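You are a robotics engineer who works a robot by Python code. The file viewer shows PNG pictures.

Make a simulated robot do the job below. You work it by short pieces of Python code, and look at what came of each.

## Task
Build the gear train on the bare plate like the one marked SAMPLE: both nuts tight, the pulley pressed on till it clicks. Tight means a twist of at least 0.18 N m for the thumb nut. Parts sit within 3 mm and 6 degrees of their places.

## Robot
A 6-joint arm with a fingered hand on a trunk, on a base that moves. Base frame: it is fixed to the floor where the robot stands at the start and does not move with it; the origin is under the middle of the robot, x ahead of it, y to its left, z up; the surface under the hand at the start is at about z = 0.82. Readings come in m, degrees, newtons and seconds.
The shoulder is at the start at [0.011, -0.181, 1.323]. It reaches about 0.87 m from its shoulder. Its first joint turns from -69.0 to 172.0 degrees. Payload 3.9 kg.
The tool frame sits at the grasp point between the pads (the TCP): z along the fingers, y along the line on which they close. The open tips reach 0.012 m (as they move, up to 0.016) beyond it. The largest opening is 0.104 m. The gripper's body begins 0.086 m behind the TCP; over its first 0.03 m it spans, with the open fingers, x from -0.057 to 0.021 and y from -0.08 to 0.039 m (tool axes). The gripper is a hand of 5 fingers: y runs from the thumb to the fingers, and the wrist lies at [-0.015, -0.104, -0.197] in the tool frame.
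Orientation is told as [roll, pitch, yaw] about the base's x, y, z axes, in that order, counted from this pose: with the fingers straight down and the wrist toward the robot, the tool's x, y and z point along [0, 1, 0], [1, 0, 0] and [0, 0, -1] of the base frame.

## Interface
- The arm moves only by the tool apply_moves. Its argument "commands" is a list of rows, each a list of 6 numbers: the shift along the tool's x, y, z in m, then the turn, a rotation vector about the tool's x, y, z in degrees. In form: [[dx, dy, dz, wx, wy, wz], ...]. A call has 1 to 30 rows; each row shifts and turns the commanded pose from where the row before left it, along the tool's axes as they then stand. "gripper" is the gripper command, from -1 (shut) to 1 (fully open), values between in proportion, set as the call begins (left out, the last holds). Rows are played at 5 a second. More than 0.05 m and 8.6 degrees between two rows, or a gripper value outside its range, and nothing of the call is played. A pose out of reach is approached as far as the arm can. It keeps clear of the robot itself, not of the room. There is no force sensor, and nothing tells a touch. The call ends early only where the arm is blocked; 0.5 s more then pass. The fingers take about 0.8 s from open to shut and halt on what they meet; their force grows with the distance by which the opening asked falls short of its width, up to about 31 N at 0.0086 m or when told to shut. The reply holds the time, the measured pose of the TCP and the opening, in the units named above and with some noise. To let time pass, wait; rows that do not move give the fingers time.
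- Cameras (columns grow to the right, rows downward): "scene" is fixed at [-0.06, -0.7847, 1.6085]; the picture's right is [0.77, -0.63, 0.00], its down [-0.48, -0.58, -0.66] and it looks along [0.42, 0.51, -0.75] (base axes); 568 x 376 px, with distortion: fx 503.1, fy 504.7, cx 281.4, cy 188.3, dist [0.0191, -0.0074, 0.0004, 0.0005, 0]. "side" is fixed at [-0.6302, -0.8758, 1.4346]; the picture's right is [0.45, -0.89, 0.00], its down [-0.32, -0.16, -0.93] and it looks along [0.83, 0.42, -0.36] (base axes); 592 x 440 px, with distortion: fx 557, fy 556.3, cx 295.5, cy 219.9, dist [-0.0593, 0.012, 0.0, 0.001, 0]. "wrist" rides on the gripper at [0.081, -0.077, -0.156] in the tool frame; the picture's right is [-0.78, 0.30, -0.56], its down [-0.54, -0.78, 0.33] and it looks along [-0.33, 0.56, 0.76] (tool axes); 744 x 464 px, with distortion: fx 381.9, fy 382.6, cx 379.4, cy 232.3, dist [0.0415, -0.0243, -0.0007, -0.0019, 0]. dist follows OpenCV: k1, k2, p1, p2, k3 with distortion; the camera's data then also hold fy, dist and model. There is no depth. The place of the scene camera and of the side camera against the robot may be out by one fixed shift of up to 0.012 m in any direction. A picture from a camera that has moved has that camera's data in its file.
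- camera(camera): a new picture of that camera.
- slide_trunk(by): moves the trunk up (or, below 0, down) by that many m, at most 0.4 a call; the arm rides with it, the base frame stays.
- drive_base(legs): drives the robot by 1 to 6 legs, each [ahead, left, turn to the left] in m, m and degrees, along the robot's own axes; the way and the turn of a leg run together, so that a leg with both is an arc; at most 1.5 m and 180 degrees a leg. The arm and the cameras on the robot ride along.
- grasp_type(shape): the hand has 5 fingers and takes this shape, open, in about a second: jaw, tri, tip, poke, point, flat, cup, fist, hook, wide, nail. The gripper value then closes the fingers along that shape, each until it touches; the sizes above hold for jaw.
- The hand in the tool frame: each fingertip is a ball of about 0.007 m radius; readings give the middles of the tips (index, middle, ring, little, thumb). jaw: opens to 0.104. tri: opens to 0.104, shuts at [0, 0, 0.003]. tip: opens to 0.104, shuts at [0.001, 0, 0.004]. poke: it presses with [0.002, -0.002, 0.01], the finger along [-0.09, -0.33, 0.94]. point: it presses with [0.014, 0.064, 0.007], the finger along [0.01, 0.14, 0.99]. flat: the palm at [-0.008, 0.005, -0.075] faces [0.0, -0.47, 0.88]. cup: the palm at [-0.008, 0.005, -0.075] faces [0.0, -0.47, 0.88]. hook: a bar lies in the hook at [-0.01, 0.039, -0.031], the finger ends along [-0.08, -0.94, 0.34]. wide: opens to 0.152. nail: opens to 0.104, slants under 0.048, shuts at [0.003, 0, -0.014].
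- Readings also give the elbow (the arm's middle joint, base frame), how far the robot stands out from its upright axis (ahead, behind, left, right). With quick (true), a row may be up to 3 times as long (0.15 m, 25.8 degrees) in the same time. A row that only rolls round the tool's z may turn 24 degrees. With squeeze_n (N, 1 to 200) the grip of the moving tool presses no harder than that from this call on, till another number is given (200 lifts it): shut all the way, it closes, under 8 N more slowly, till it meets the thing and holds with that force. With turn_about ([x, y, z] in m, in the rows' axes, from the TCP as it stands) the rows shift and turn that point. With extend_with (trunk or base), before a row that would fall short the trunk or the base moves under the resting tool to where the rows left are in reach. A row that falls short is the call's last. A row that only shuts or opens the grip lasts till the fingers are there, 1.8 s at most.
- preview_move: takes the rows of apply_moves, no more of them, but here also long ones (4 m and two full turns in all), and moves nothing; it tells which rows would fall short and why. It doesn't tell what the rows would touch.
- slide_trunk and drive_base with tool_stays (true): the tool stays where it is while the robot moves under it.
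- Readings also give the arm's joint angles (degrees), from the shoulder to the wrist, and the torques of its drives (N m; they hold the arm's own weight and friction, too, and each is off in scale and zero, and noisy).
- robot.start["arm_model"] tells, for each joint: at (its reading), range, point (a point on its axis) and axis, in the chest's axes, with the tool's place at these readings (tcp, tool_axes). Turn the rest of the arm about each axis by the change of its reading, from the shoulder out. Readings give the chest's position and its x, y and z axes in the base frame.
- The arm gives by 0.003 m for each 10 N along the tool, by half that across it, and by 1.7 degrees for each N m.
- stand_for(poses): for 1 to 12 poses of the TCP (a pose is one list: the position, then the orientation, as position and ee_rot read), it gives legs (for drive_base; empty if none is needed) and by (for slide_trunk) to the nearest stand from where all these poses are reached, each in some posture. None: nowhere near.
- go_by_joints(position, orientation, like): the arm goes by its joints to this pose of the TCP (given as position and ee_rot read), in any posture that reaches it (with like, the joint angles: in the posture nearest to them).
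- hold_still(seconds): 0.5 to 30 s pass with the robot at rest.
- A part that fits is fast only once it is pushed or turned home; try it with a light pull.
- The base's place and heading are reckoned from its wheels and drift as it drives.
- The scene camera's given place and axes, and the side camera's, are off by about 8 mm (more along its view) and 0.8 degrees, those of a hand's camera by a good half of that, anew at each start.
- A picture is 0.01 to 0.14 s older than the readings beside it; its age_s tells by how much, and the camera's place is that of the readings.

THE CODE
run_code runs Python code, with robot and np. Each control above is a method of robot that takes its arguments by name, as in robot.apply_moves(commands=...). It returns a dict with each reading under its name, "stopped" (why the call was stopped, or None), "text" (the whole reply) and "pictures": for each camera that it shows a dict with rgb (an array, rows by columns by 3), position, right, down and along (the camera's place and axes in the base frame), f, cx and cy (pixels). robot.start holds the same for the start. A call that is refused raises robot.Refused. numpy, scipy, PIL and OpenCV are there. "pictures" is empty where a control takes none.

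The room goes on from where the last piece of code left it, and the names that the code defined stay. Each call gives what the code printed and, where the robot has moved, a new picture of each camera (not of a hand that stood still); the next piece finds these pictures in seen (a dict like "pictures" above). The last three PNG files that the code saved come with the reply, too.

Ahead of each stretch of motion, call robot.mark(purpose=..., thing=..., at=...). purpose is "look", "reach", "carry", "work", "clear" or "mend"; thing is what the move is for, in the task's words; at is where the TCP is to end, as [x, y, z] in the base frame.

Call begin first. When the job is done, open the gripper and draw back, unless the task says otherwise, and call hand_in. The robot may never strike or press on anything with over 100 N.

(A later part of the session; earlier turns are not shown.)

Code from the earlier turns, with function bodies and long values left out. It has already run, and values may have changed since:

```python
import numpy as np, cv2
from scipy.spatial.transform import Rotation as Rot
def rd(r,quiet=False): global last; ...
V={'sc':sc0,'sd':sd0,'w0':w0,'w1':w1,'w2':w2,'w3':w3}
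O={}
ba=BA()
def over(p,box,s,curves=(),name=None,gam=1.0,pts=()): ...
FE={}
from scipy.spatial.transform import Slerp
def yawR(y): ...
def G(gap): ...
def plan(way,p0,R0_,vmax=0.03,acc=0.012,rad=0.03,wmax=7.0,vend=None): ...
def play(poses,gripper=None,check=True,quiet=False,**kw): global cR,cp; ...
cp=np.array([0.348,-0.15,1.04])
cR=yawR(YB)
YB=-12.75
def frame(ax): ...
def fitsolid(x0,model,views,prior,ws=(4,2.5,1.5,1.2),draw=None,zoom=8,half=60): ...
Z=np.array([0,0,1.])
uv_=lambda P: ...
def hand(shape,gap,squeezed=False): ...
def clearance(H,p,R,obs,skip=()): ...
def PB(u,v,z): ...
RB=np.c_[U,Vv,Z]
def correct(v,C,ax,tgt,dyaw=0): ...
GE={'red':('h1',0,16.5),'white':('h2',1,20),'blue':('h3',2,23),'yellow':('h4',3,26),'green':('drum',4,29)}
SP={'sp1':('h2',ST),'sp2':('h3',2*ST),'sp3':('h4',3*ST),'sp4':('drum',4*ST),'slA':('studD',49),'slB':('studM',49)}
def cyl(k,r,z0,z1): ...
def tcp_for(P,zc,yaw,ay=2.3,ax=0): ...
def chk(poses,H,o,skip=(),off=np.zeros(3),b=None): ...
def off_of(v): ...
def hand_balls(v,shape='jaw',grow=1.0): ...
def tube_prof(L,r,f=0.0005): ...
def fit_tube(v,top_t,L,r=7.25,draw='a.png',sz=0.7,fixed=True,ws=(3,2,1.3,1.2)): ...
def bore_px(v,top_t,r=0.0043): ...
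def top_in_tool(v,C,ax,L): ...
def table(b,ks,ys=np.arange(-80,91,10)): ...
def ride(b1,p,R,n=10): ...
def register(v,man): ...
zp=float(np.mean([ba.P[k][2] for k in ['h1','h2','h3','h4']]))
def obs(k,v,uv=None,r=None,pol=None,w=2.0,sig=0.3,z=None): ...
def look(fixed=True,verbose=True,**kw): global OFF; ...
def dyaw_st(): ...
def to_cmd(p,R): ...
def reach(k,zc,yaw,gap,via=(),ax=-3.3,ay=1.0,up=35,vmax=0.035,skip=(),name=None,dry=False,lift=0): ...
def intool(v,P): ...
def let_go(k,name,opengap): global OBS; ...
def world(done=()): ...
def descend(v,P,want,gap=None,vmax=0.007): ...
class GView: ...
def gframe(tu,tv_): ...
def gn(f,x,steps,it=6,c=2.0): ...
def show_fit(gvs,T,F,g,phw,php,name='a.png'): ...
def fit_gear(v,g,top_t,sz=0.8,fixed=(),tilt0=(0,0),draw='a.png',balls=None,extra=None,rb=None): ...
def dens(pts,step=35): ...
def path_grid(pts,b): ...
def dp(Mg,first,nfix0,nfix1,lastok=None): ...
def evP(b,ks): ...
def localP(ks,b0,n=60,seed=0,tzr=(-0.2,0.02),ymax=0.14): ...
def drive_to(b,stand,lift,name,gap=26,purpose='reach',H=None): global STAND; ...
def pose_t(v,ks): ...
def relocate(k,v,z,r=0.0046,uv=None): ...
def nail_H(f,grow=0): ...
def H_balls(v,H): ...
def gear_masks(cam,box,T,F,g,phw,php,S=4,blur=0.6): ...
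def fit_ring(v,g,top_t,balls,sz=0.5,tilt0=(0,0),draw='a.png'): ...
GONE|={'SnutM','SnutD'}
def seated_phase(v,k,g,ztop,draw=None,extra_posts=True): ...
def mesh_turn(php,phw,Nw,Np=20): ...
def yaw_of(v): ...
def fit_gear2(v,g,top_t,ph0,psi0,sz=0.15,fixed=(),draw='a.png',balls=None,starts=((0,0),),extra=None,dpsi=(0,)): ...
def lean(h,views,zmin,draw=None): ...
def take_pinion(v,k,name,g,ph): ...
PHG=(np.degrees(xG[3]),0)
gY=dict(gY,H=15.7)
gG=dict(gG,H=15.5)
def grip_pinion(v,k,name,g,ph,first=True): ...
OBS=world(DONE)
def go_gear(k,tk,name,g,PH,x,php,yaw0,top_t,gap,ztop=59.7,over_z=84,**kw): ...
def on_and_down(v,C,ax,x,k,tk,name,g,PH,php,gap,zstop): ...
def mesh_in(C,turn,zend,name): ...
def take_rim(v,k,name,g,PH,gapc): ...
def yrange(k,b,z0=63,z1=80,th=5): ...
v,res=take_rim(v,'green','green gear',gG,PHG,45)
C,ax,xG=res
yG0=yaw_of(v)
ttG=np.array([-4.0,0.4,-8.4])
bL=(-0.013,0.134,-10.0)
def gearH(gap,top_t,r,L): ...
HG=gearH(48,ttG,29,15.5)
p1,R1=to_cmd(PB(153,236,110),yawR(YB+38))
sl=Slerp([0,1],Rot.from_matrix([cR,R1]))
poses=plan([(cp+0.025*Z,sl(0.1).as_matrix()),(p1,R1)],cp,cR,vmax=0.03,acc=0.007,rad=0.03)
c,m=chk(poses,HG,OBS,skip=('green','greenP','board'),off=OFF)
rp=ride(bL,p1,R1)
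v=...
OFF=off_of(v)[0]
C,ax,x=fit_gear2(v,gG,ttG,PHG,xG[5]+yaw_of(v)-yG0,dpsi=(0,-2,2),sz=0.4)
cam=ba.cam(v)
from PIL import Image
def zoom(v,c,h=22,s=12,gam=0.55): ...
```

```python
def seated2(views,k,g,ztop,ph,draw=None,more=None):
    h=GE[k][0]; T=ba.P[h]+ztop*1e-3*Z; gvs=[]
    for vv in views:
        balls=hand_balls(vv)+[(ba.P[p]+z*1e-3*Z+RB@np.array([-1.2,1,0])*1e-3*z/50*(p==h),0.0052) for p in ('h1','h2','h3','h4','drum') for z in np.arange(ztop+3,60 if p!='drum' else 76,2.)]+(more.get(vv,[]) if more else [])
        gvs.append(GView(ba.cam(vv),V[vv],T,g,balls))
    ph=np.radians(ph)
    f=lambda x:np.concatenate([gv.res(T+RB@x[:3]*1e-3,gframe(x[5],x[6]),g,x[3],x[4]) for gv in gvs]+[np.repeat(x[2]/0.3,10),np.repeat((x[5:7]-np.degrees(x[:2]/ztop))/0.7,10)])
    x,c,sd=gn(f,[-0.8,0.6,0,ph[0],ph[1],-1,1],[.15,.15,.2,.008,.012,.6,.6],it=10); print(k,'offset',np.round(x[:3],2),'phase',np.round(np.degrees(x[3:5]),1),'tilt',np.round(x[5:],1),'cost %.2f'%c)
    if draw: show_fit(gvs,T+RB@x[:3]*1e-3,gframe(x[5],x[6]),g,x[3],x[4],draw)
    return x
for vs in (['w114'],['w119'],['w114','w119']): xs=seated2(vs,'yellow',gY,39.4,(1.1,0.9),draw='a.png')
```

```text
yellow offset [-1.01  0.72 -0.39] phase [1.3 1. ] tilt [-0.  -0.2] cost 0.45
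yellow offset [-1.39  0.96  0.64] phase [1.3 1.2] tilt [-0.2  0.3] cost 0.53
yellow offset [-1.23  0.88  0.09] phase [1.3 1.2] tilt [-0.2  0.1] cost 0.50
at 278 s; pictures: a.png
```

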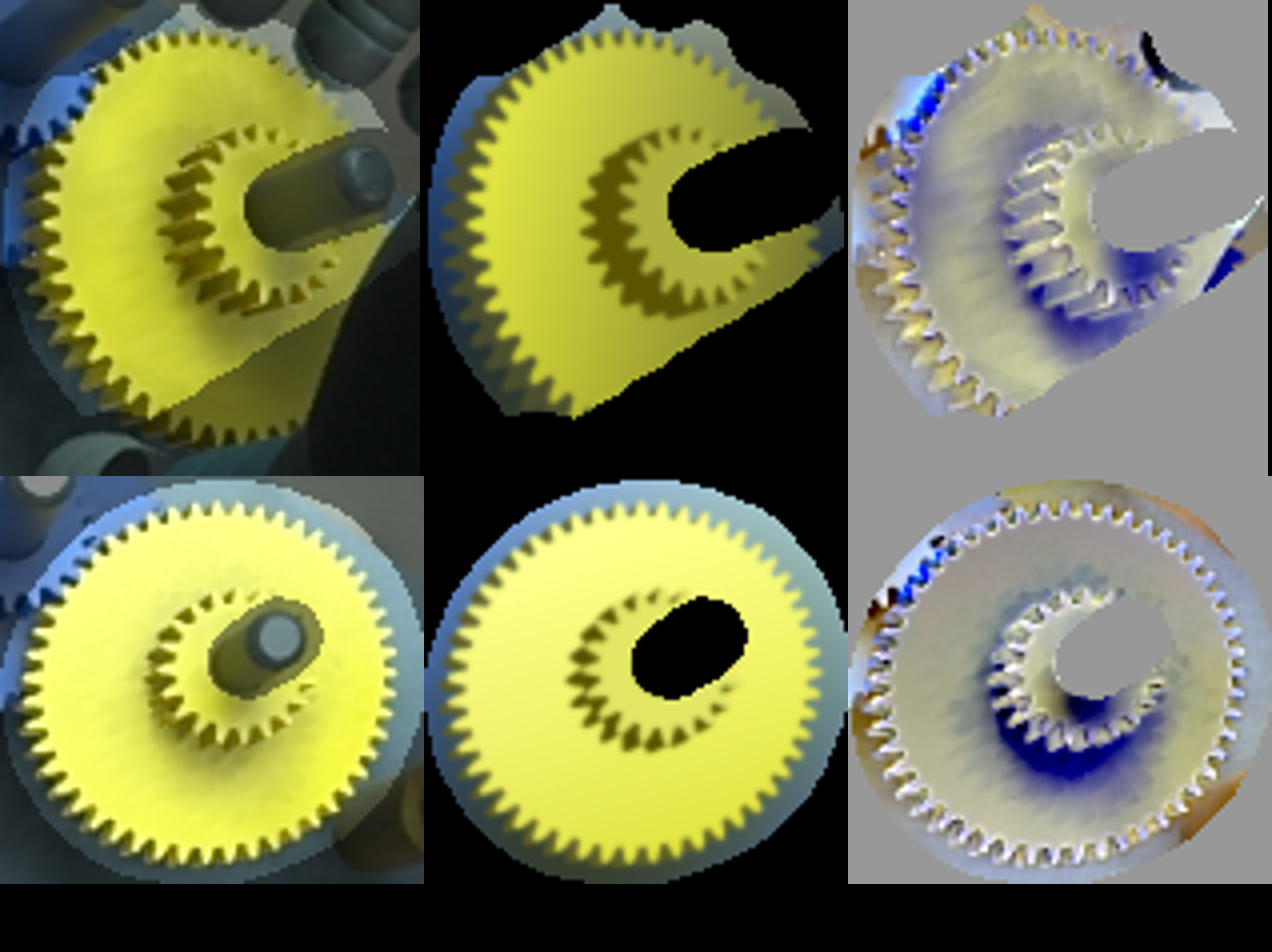

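```python
TH=np.degrees(np.arctan2(-38.1-0.9,0.4+1.2))
def mesh_turn(php,phw,Nw,Np=20):
    e=((TH-php)*Np/360+(TH+180-phw)*Nw/360-0.5+0.5)%1-0.5
    return e*360/Nw
phYp=1.2; turn=mesh_turn(phYp,PHG[0]+x[5],56); print(TH,turn)
d=uv_(ba.P['drum']); pa,Ra=correct(v,C,Z+(ax-Z)*0.7,PB(d[0],d[1],81),turn)
poses=plan([(pa+0.008*Z,Ra),(pa,Ra)],cp,cR,vmax=0.015,acc=0.005,rad=0.008)
c,m=chk(poses,HG,OBS,skip=('green','greenP'),off=OFF)
if c>3 and m>5:
    robot.mark(purpose='carry',thing='green gear',at=[float(a) for a in pa]); play(poses)
    v=look(); print(last['fingertips']); ttG=np.array([-4.9,0.9,-8.4])
    C,ax,x=fit_gear2(v,gG,ttG,PHG,x[5]+turn); print('turn',mesh_turn(phYp,PHG[0]+x[5],56))
```

```text
-87.65072135251988 -1.4999636448025022
rows 5 clear (17.3, 'part', 'studD') at 4 ik min 34 at 3
t 279.7 p [0.3595, -0.3447, 0.9388] e [-0.6, 0.5, -8.6] err mm [-1.1 -0.6 -1. ] gap 0.0475 q [-0.7, 42.3, 0.0, 110.9, 35.6, -68.6, 12.2] tq [7.75, 9.95, 0.82, 5.92, -0.94, 0.55, -0.01]
w120 dpose [ 0.49 -0.93 -1.67] [0.02  0.049 0.069] b0:0.05 b1:0.08 b2:0.06 b3:0.04 b4:0.08 b5:0.10 studM:0.04 slA:0.05
w120 tool [ 0.3653 -0.3428  0.9398] [-0.6095  0.5805 -8.1256] read [0.3595, -0.3447, 0.9388] [-0.6, 0.5, -8.6]
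off [ 4.7  1.3 -0.1] features 8
[[0.0052, 0.0313, 0.0041], [-0.0106, 0.0324, 0.003], [-0.0274, 0.0257, 0.0013], [-0.0427, 0.0286, -0.0122], [0.0014, -0.0322, 0.0024]]
   [ -0.3 -38.7  96.1  -0.1  -0.6  -2.9] 0.251
top [ -0.31 -38.7   96.14] tilt [-0.1 -0.6] psi -2.9 bottom [ -0.3 -38.5  80.7] top in tool [-4.9  0.8 -8.6]
turn -0.18809170362841496
at 280 s; pictures: scene, wrist, side, a.png
```

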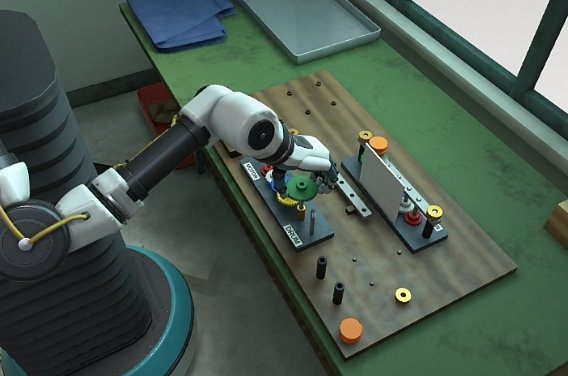

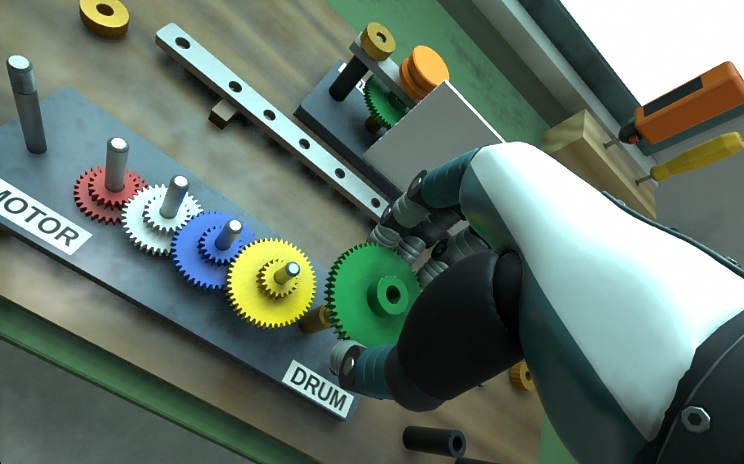

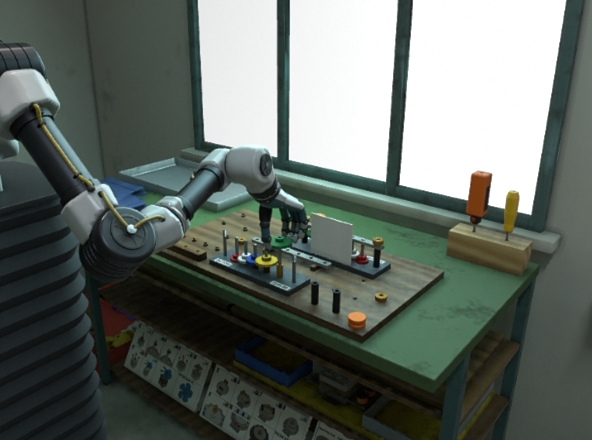

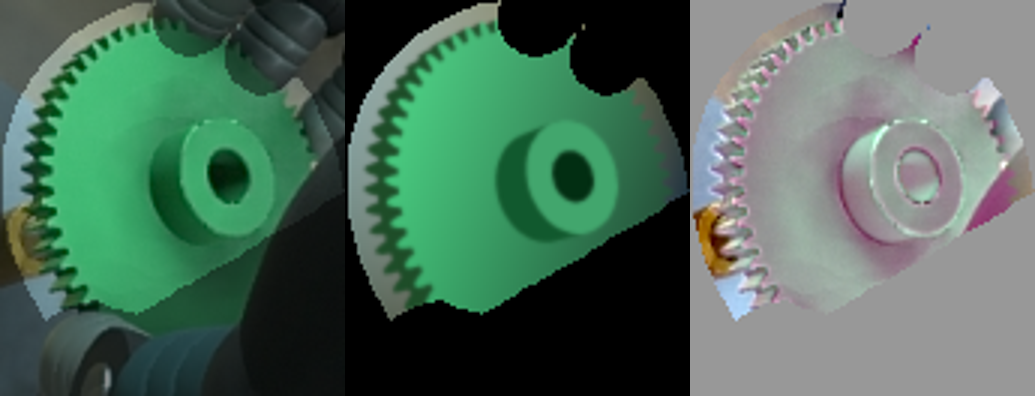

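```python
GE['green']
v,res=on_and_down(v,C,ax,x,'green','drum','green gear',gG,PHG,phYp,48,43)
print(v,res)
```

```text
w121 tool [ 0.3658 -0.3424  0.9302] [-1.2087  0.4207 -8.6055] read [0.3593, -0.3447, 0.93] [-1.4, 0.5, -9.0]
off [4.4 1.4 0.9] features 8
bore px [392.7878 294.1445] [393.3909 293.5367] bottom now [  0.  -38.1  71.1] [[0.0049, 0.0314, 0.0043], [-0.0113, 0.0331, 0.0042], [-0.0274, 0.0257, 0.0013], [-0.0427, 0.0286, -0.0122], [0.0003, -0.0311, 0.0033]]
True
rows 5 clear (13.4, 'index', 'yellow') at 4 ik min 36 at 0
t 282.7 p [0.3607, -0.3435, 0.9025] e [-1.3, 0.3, -9.0] err mm [-1.1  0.3  1.3] gap 0.0475 q [-1.4, 37.0, 0.0, 106.7, 31.1, -65.3, 8.5] tq [5.65, 8.32, -0.17, 5.98, -0.51, 0.09, -0.03]
w122 tool [ 0.3655 -0.3424  0.9029] [-1.2505  0.3768 -8.4964] read [0.3607, -0.3435, 0.9025] [-1.3, 0.3, -9.0]
off [3.7 1.5 1.7] features 6
   [  0.7 -38.5  58.9   0.4   0.4  -3. ] 0.305
top [  0.74 -38.53  58.9 ] tilt [0.4 0.4] psi -3.0 bottom [  0.6 -38.6  43.5] top in tool [-5.3  1.7 -8.2]
mesh turn -0.06755341934515562
w122 (array([ 0.3664, -0.3477,  0.8957]), array([0.0081, 0.0049, 1.    ]), array([  0.7449, -38.5296,  58.9049,   0.3934,   0.3745,  -3.0437]))
at 283 s; pictures: scene, wrist, side, a.png
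```

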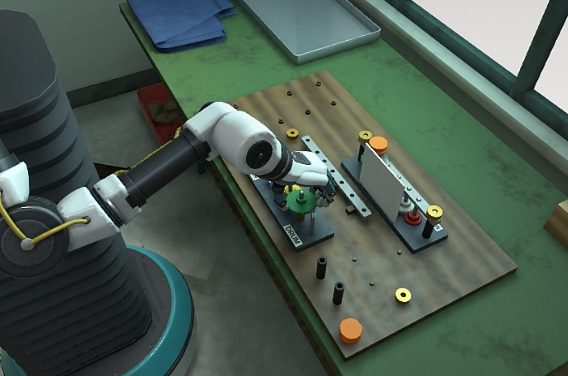

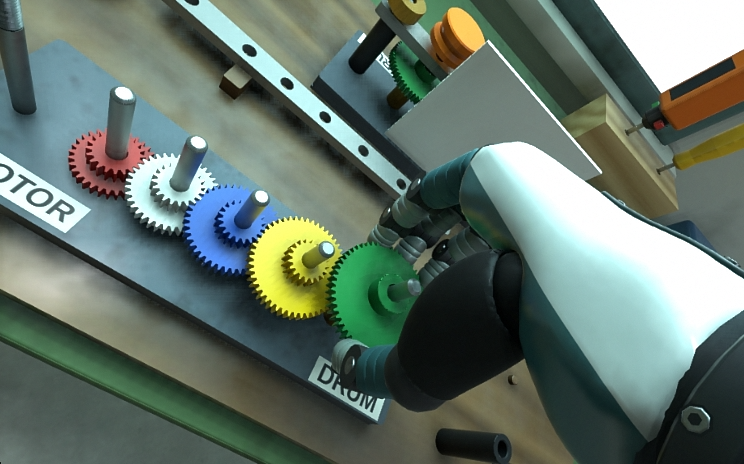

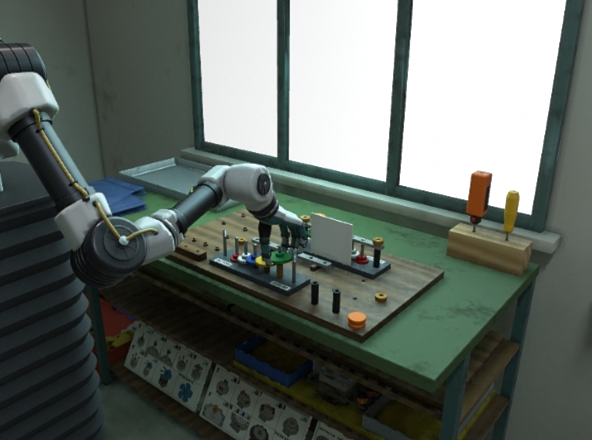

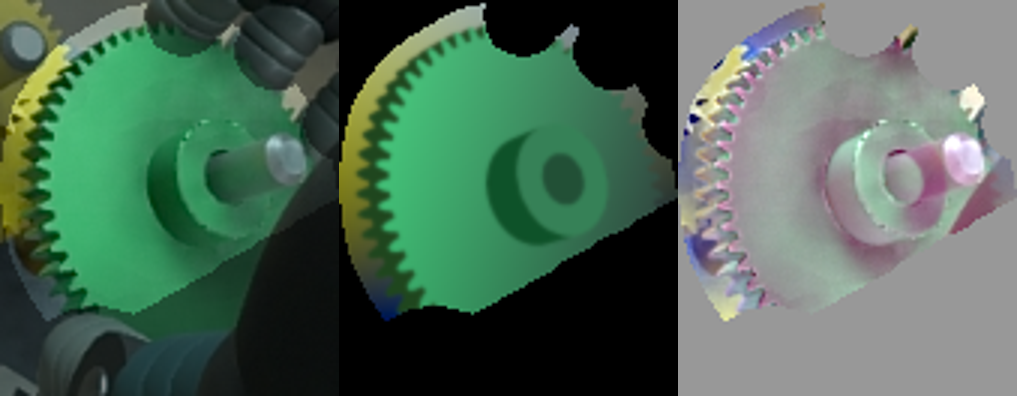

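```python
C,ax,x=res; tt=top_in_tool(v,C,ax,15.5); v=mesh_in(C,-0.07,32.2,'green gear')
```

```text
t 284.2 p [0.3596, -0.3438, 0.8901] e [-1.3, 0.3, -9.1] err mm [-2.2  0.   0.2] gap 0.0473 q [-1.3, 35.5, 0.0, 104.9, 30.4, -64.1, 7.1] tq [5.75, 9.14, 0.54, 6.08, -0.57, 0.22, -0.06]
[[0.006, 0.0319, 0.0036], [-0.0121, 0.033, 0.004], [-0.0282, 0.0259, 0.0001], [-0.0427, 0.0286, -0.0122], [0.0014, -0.0314, 0.003]]
w123 tool [ 0.3656 -0.3423  0.8902] [-1.1602  0.4401 -8.6011] read [0.3596, -0.3438, 0.8901] [-1.3, 0.3, -9.1]
off [3.8 1.5 0.4] features 6
top by hand [  0.8 -38.5  46.3]
at 284 s; pictures: scene, wrist, side, b.png
```

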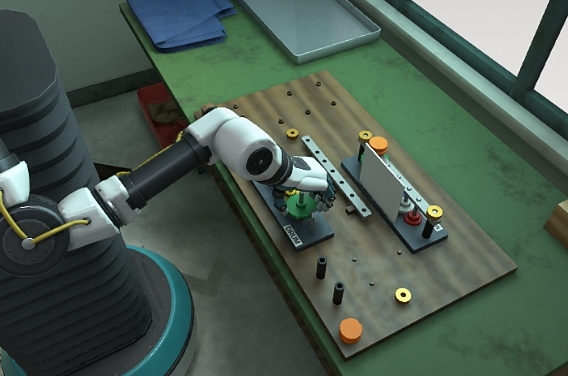

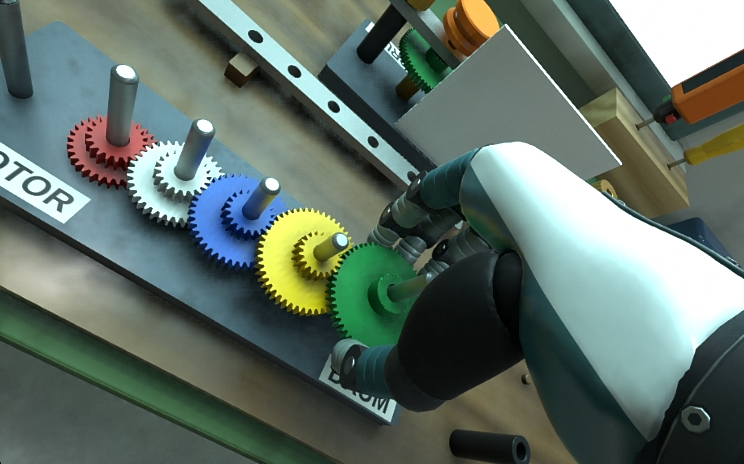

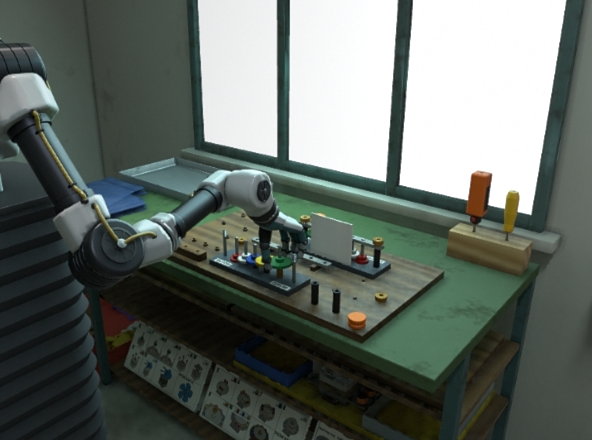

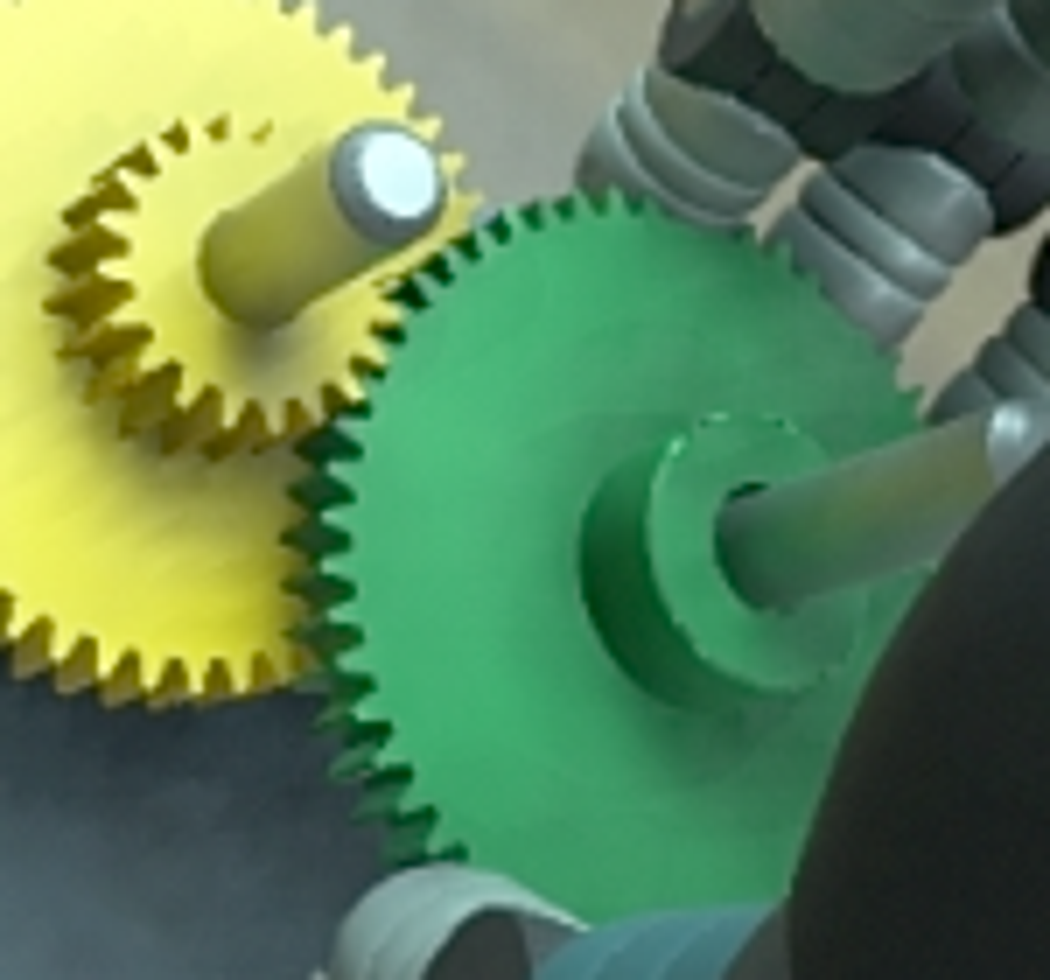

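```python
let_go('green','green gear',62)
v=look(fixed=False)
xs=seated2([v],'green',gG,47.4,(PHG[0]-3.0,0),draw='a.png')
print([k for k in OBS], GE, SP)
print(uv_(ba.P['slA']),uv_(ba.P['slB']))
```

```text
w124 dpose [-0.97  0.38 -0.87] [0.062 0.002 0.013] b1:0.02 b2:0.02 b3:0.06 b4:0.02 b5:0.11 slA:0.02
w124 tool [ 0.3652 -0.342   0.8899] [-1.1744  0.5075 -8.5935] read [0.3592, -0.3434, 0.8899] [-1.3, 0.4, -9.0]
off [3.4 1.9 0.1] features 6
green offset [ 2.1  -0.25 -2.11] phase [1.8 0. ] tilt [ 7.6 -1.6] cost 0.52
['studM', 'h1', 'h2', 'h3', 'drum', 'studD', 'plate', 'board', 'bridge', 'screen', 'sample', 'splate', 'rack', 'bench', 'h4', 'red', 'redP', 'white', 'whiteP', 'blue', 'blueP', 'yellow', 'yellowP', 'green', 'greenP', 'sp1', 'sp2', 'sp3', 'sp4', 'slA', 'slB', 'nutA', 'nutB', 'pul', 'pg6', 'pg7', 'pg8', 'pg1', 'pg2', 'pg3', 'pg4', 'pg5'] {'red': ('h1', 0, 16.5), 'white': ('h2', 1, 20), 'blue': ('h3', 2, 23), 'yellow': ('h4', 3, 26), 'green': ('drum', 4, 29)} {'sp1': ('h2', 8.2), 'sp2': ('h3', 16.4), 'sp3': ('h4', 24.599999999999998), 'sp4': ('drum', 32.8), 'slA': ('studD', 49), 'slB': ('studM', 49)}
[ -23.7 -156.4   34.7] [ -23.2 -211.6   34.6]
at 285 s; pictures: scene, wrist, side, a.png
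```

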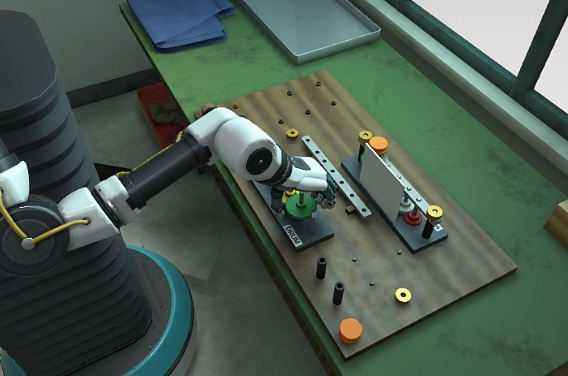

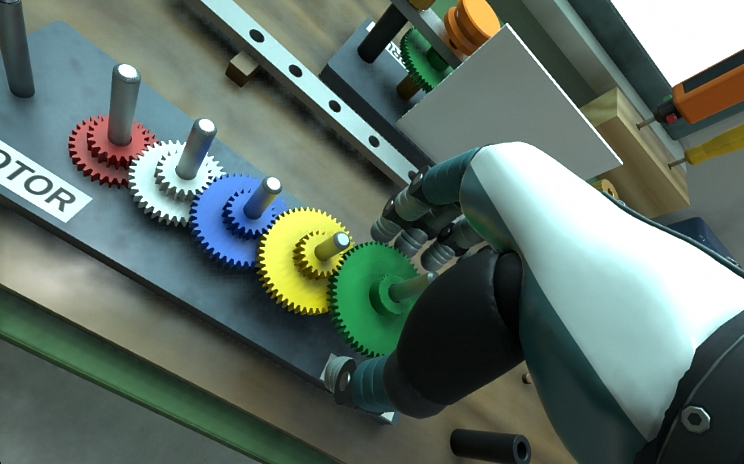

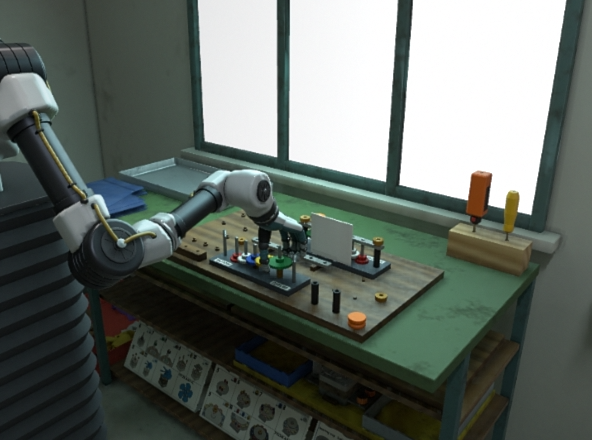

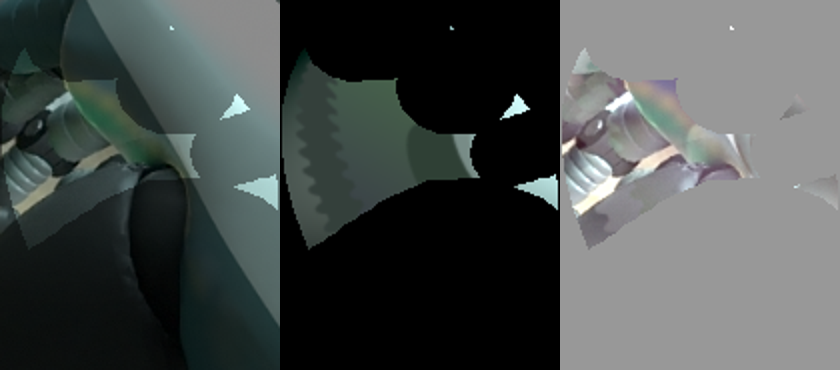

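```python
def foot(h): return np.r_[ba.P[h][:2],zp]
def post(h,z0,z1,r=0.0048): return [(foot(h)+z*1e-3*Z,r) for z in np.arange(z0,z1,2.)]
T=foot('drum')+0.0474*Z; gv=GView(ba.cam(v),V[v],T,gG,hand_balls(v)+post('drum',50,77)+post('h4',42,61))
f=lambda x:np.r_[gv.res(T+RB@x[:3]*1e-3,gframe(x[4],x[5]),gG,x[3],0),np.repeat(x[:2]/0.3,10),np.repeat(x[4:6]/1.5,10)]
xs,c,sd=gn(f,[0,0,0,np.radians(PHG[0]-3),0,0],[.15,.15,.2,.008,.6,.6],it=10); print(np.round(xs,2),c)
show_fit([gv],T+RB@xs[:3]*1e-3,gframe(xs[4],xs[5]),gG,xs[3],0,'a.png')
b=(*last['robot x, y, heading'],last['chest position'][2]-1.3226)
table(b,[('slA',28,70),('slB',28,70),('studD',42,125),('studM',42,125),('nutB',-4,40),('studD',63,80),('b3',2,40),('h3',52,85)],np.arange(-100,101,10))
```

```text
[ 0.06 -0.6  -1.11  0.02 -0.33 -0.4 ] 0.34380079946568987
(-0.0099, 0.1321, -10.8, 0.001000000000000112)
        -100 -90 -80 -70 -60 -50 -40 -30 -20 -10   0  10  20  30  40  50  60  70  80  90 100
slA      12  16  21  26  31  38  44  44  41  38  36  36  37  38  38  36  27  18 -50 -50 -50
slB      18  22  27  32  38  45  46  42  38  36  35  35  35  33  26  11 -50 -50 -50 -50 -50
studD     2   6   9  13  17  21  26  32  34  34  35  37  37  39  41  35  27  18   9   2  -4
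studM   -11 -13 -16 -19 -20 -20 -20 -17 -14  -9  -3   3  10  16  20  18  15  11   6   1  -5
nutB    -50 -50 -50 -50  14  21  22  19   6 -50 -50 -50 -50 -50 -50 -50 -50 -50 -50 -50 -50
studD     8  12  16  20  24  29  33  38  39  39  40  42  45  47  45  37  29  20  13   6   1
b3       12  12  13  14  15  17  19  21  24  27  31  36  40  42  39  34  25 -50 -50 -50 -50
h3        4   8   6   5   6   7   9  13  18  24  30  31  32  34  37  33  28  21  14   7   0
at 285 s; pictures: a.png
```

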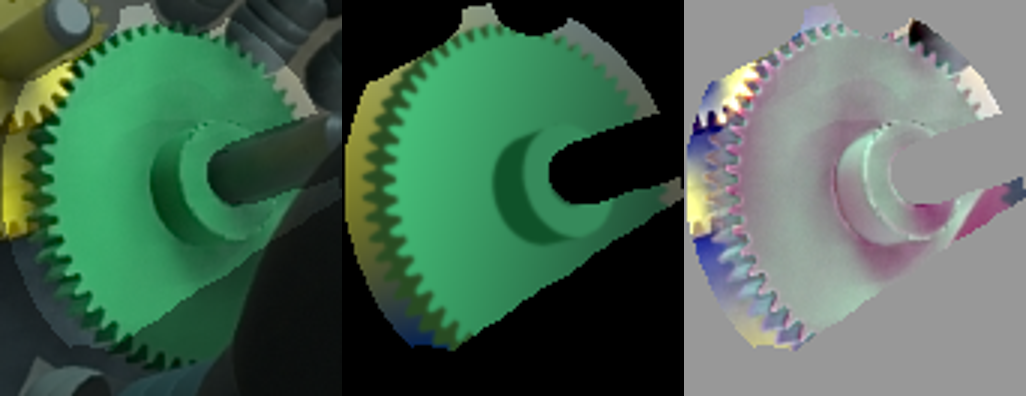

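```python
OBS['green']=cyl('drum',29,31,37.8); OBS['greenP']=cyl('drum',9,31,47.5)
_w1=world
def world(done=()):
    o=_w1(done)
    if 'green' in done: o['green']=cyl('drum',29,31,37.8); o['greenP']=cyl('drum',9,31,47.5)
    for k in ('slA','slB'):
        if k in GONE and k not in done: o.pop(k,None)
    return o
for k,zc,sk in (('slA',34.6-6.5,('slA',)),('slB',34.6-6.5,('slB',)),('studD',49-6.5,('studD','slA')),('studD',49-4.5,('studD','slA')),('studM',49-6.5,('studM',))):
    print(k,zc)
    for y in range(-60,61,15):
        p,R=tcp_for(ba.P[k],zc,y,ay=1.0,ax=-3.3)
        c1=clearance(hand('jaw',20),p,R,OBS,sk)[0]; c2=clearance(hand('jaw',8,True),p,R,OBS,sk)[0]
        print('  ',y,round(c1[0],1),c1[1:],round(c2[0],1),c2[1:])
```

```text
slA 28.1
   -60 12.4 ('ring', 'slB') 17.1 ('ring', 'slB')
   -45 9.5 ('ring', 'slB') 13.5 ('ring', 'slB')
   -30 5.7 ('little', 'slB') 8.4 ('little', 'slB')
   -15 5.9 ('little', 'slB') 5.4 ('little', 'slB')
   0 12.2 ('little', 'slB') 8.6 ('little', 'slB')
   15 21.9 ('little', 'slB') 16.7 ('little', 'slB')
   30 32.4 ('little', 'slB') 26.6 ('little', 'slB')
   45 30.5 ('thumb', 'slB') 32.6 ('thumb', 'slB')
   60 24.8 ('thumb', 'slB') 27.8 ('thumb', 'slB')
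slB 28.1
   -60 18.4 ('thumb', 'slA') 21.8 ('thumb', 'slA')
   -45 22.9 ('thumb', 'slA') 25.1 ('thumb', 'slA')
   -30 25.1 ('ring', 'pul') 25.6 ('ring', 'pul')
   -15 27.5 ('ring', 'pul') 26.7 ('ring', 'pul')
   0 31.7 ('ring', 'pul') 29.5 ('ring', 'pul')
   15 29.4 ('index', 'slA') 28.9 ('index', 'slA')
   30 23.9 ('index', 'slA') 24.8 ('index', 'slA')
   45 18.9 ('index', 'slA') 21.7 ('index', 'slA')
   60 16.0 ('index', 'slA') 20.2 ('index', 'slA')
studD 42.5
   -60 -2.0 ('thumb', 'green') -2.0 ('thumb', 'green')
   -45 -2.0 ('thumb', 'green') -1.7 ('thumb', 'green')
   -30 -1.1 ('thumb', 'green') -0.6 ('thumb', 'green')
   -15 2.1 ('thumb', 'green') 1.6 ('thumb', 'green')
   0 1.3 ('index', 'green') -0.4 ('index', 'green')
   15 -1.7 ('index', 'green') -1.8 ('index', 'green')
   30 -2.1 ('index', 'green') -2.1 ('index', 'green')
   45 -2.1 ('index', 'green') -2.1 ('index', 'green')
   60 -2.1 ('index', 'green') -2.1 ('index', 'green')
studD 44.5
   -60 -0.0 ('thumb', 'green') 0.0 ('thumb', 'green')
   -45 -0.0 ('thumb', 'green') 0.2 ('thumb', 'green')
   -30 0.7 ('thumb', 'green') 1.1 ('thumb', 'green')
   -15 3.4 ('thumb', 'green') 2.9 ('thumb', 'green')
   0 2.5 ('index', 'green') 1.2 ('index', 'green')
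   15 0.2 ('index', 'green') 0.1 ('index', 'green')
   30 -0.1 ('index', 'green') -0.1 ('index', 'green')
   45 -0.1 ('index', 'green') -0.1 ('index', 'green')
   60 -0.6 ('index', 'drum') -0.1 ('index', 'green')
studM 42.5
   -60 0.3 ('ring', 'h1') 5.0 ('ring', 'h1')
   -45 -4.9 ('ring', 'h1') -0.2 ('ring', 'h1')
   -30 -4.9 ('little', 'h1') -1.4 ('little', 'h1')
   -15 -4.2 ('little', 'h1') -7.7 ('little', 'h1')
   0 6.4 ('little', 'h1') 0.5 ('little', 'h1')
   15 17.0 ('little', 'h1') 11.0 ('little', 'h1')
   30 27.0 ('little', 'h1') 21.1 ('little', 'h1')
   45 21.1 ('thumb', 'h1') 22.0 ('thumb', 'h1')
   60 14.3 ('thumb', 'h1') 16.1 ('thumb', 'h1')
at 285 s; pictures: none, as the robot has not moved
```

```python
ok=reach('slA',34.6+10,15,62,via=[PB(-8,-85,98)],lift=56,up=30,name='sleeve',skip=('green','greenP'))
if ok:
    v=look(); print(intool(v,ba.P['slA']),[k for k,vv in O if vv==v]); over(V[v],(280,200,480,400),5,[],'a.png',gam=0.6)
```

```text
rows 11 clear (12.3, 'index', 'yellow') at 0 ik min 35 at 7
t 288.1 p [0.3105, -0.4569, 0.901] e [0.4, -0.2, 1.6] err mm [-1.  -1.4  0.7] gap 0.0621 q [-7.6, 61.1, 0.0, 92.2, 69.6, -46.7, -14.6] tq [7.06, 14.44, 0.71, 4.08, -0.72, 0.61, -0.09]
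w125 dpose [-2.24 -0.5   0.4 ] [-0.013 -0.029 -0.073] b4:0.04 b5:0.02 b6:0.09 studD:0.10 drum:0.11 SnutM:0.04
w125 tool [ 0.3161 -0.4538  0.9002] [ 0.2591 -0.068   1.9706] read [0.3105, -0.4569, 0.901] [0.4, -0.2, 1.6]
off [ 4.6  1.7 -0.1] features 6
[-3.5  0.5 13.2] ['b4', 'b5', 'b6', 'studD', 'drum', 'SnutM']
at 288 s; pictures: scene, wrist, side, a.png
```

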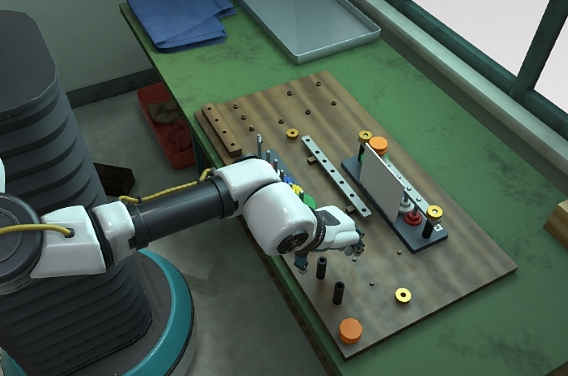

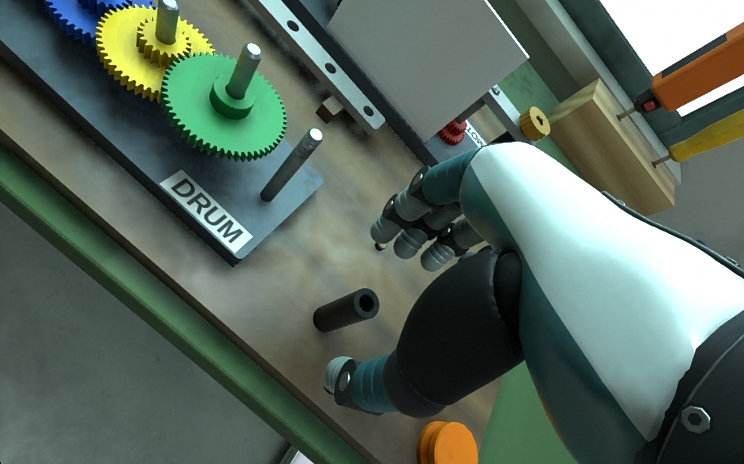

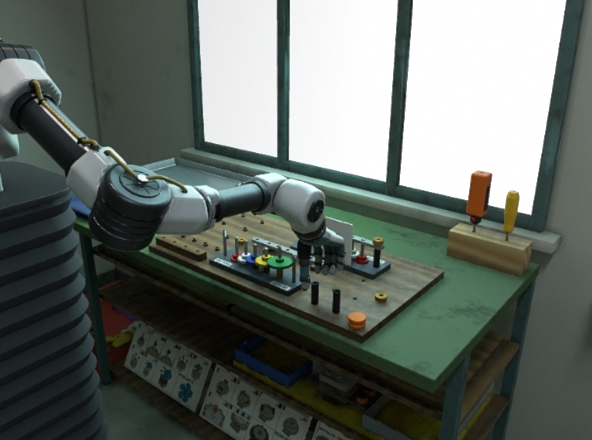

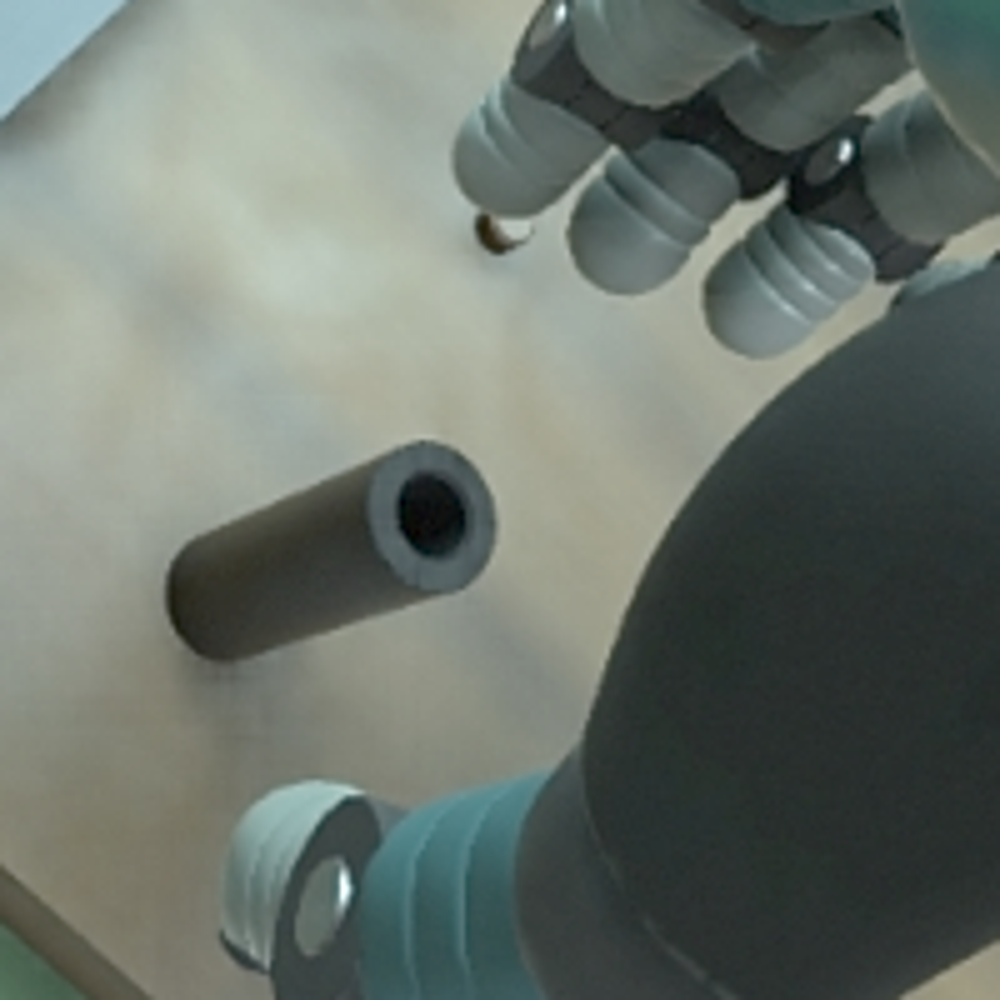

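```python
print(FE['slA'],FE['slB'])
o=obs('slA',v,w=2.5); ba.solve(0); print(uv_(ba.P['slA']),intool(v,ba.P['slA']))
cam=ba.cam(v); u0=uv_(ba.P['slA'])
m=lambda x:(PB(x[0],x[1],x[2]),frame(Z),tube_prof((u0[2]-x[2])*1e-3,x[3]*1e-3))
xs,sd,res_=fitsolid([u0[0],u0[1],-15,7.6],m,[(cam,V[v],lambda Lq,P:np.ones(len(P),bool),0.25,1.0)],lambda x:np.zeros(1),ws=(3,2,1.3,1.2),draw='a.png',zoom=8,half=45); print(np.round(xs,2),np.round(sd,2))
print(cam.proj(ba.P['pul']))
```

```text
(0.0045, 1) (0.0045, 1)
slA w125 [365.89 302.56] d [0.02 0.04] r 4.43 rms 0.38 s 17 [ -23.7 -156.4   34.7]
he [2.18  5.29  1.41  0.248 0.113 0.001] +- [0.13  0.13  0.23  0.021 0.021 0.023]
[ -23.7 -156.3   34.8] [-3.4  0.2 12.8]
[ -23.29 -156.57  -14.72    7.93] [0.04 0.03 0.15 0.02]
[457.5061 455.4464]
at 288 s; pictures: a.png
```

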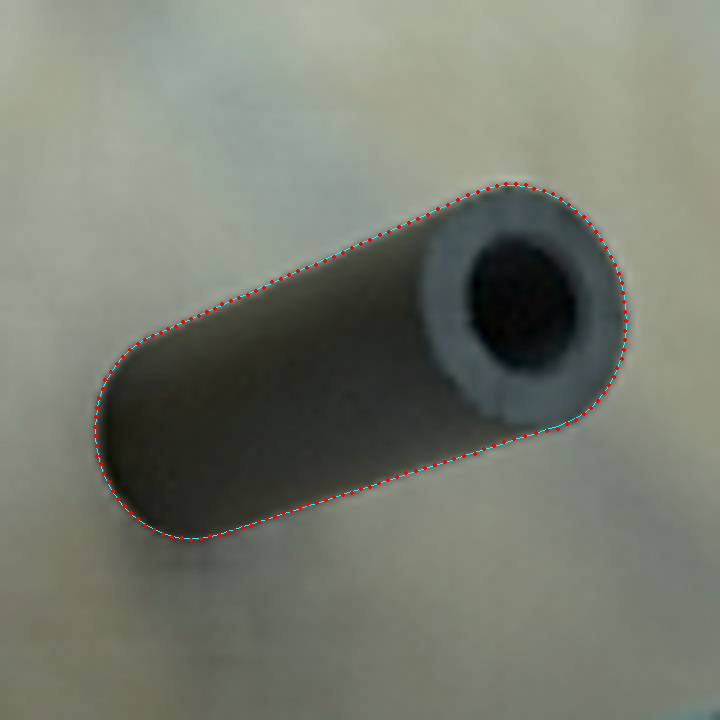

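```python
def take_tube(v,k,name):
    robot.mark(purpose='reach',thing=name,at=[float(a) for a in cp-0.016*Z])
    descend(v,ba.P[k],(-3.3,0.8,-3.0),gap=22,vmax=0.005)
    v=look(fixed=False,verbose=False); t_=intool(v,ba.P[k]); b=bore_px(v,t_,0.00445); print(t_,b,ba.cam(v).proj(ba.P[k]))
    if b is None or np.linalg.norm(b-ba.cam(v).proj(ba.P[k]))>2: return v,None
    p2=cp+cR@((t_-np.array([-3.3,0.8,-3.0]))*1e-3)
    play([(p2,cR)]*4,gripper=G(0.004),squeeze_n=7); print(last['fingertips']); GONE.add(k)
    v=look(verbose=False); return v,fit_tube(v,[-3.3,0.8,-3.0],49.3,7.93)
v,res=take_tube(v,'slA','sleeve')
```

```text
t 289.3 p [0.3098, -0.4542, 0.8856] e [0.3, -0.2, 1.6] err mm [-1.1  1.4  1.1] gap 0.0233 q [-6.2, 58.1, 0.0, 90.1, 68.2, -47.4, -16.9] tq [6.62, 13.59, 0.37, 3.27, -0.66, 0.64, 0.04]
w126 tool [ 0.3164 -0.4536  0.885 ] [ 0.2607 -0.1076  1.9607] read [0.3098, -0.4542, 0.8856] [0.3, -0.2, 1.6]
off [5.5 2.  0.5] features 5
[-3.6  0.2 -2. ] [382.3369 296.7308] [382.454  296.9794]
t 290.4 p [0.3098, -0.456, 0.885] e [0.3, -0.2, 1.6] err mm [-0.5 -0.1  1.5] gap 0.0098 q [-6.5, 58.3, 0.0, 90.1, 68.4, -47.1, -16.9] tq [6.79, 13.89, 0.35, 4.11, -0.55, 0.73, 0.01]
[[0.0062, 0.0117, 0.0033], [-0.0116, 0.0132, 0.0043], [-0.0268, 0.0064, 0.0004], [-0.043, 0.0092, -0.0115], [0.0002, -0.0106, 0.0028]]
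w127 tool [ 0.3154 -0.4542  0.8845] [ 0.226  -0.1222  1.9508] read [0.3098, -0.456, 0.885] [0.3, -0.2, 1.6]
off [5.1 1.8 1. ] features 5
bore [384.64 293.51] 4.34 0.37 on z [ -22.9 -156.7   35.2]
bottom [ -24.18 -156.11  -13.24    1.28   -0.74] +- [0.07 0.04 0.14 0.12 0.1 ] res 0.35 top in tool [-3.6  1.7 -3.9]
at 290 s; pictures: scene, wrist, side, a.png
```

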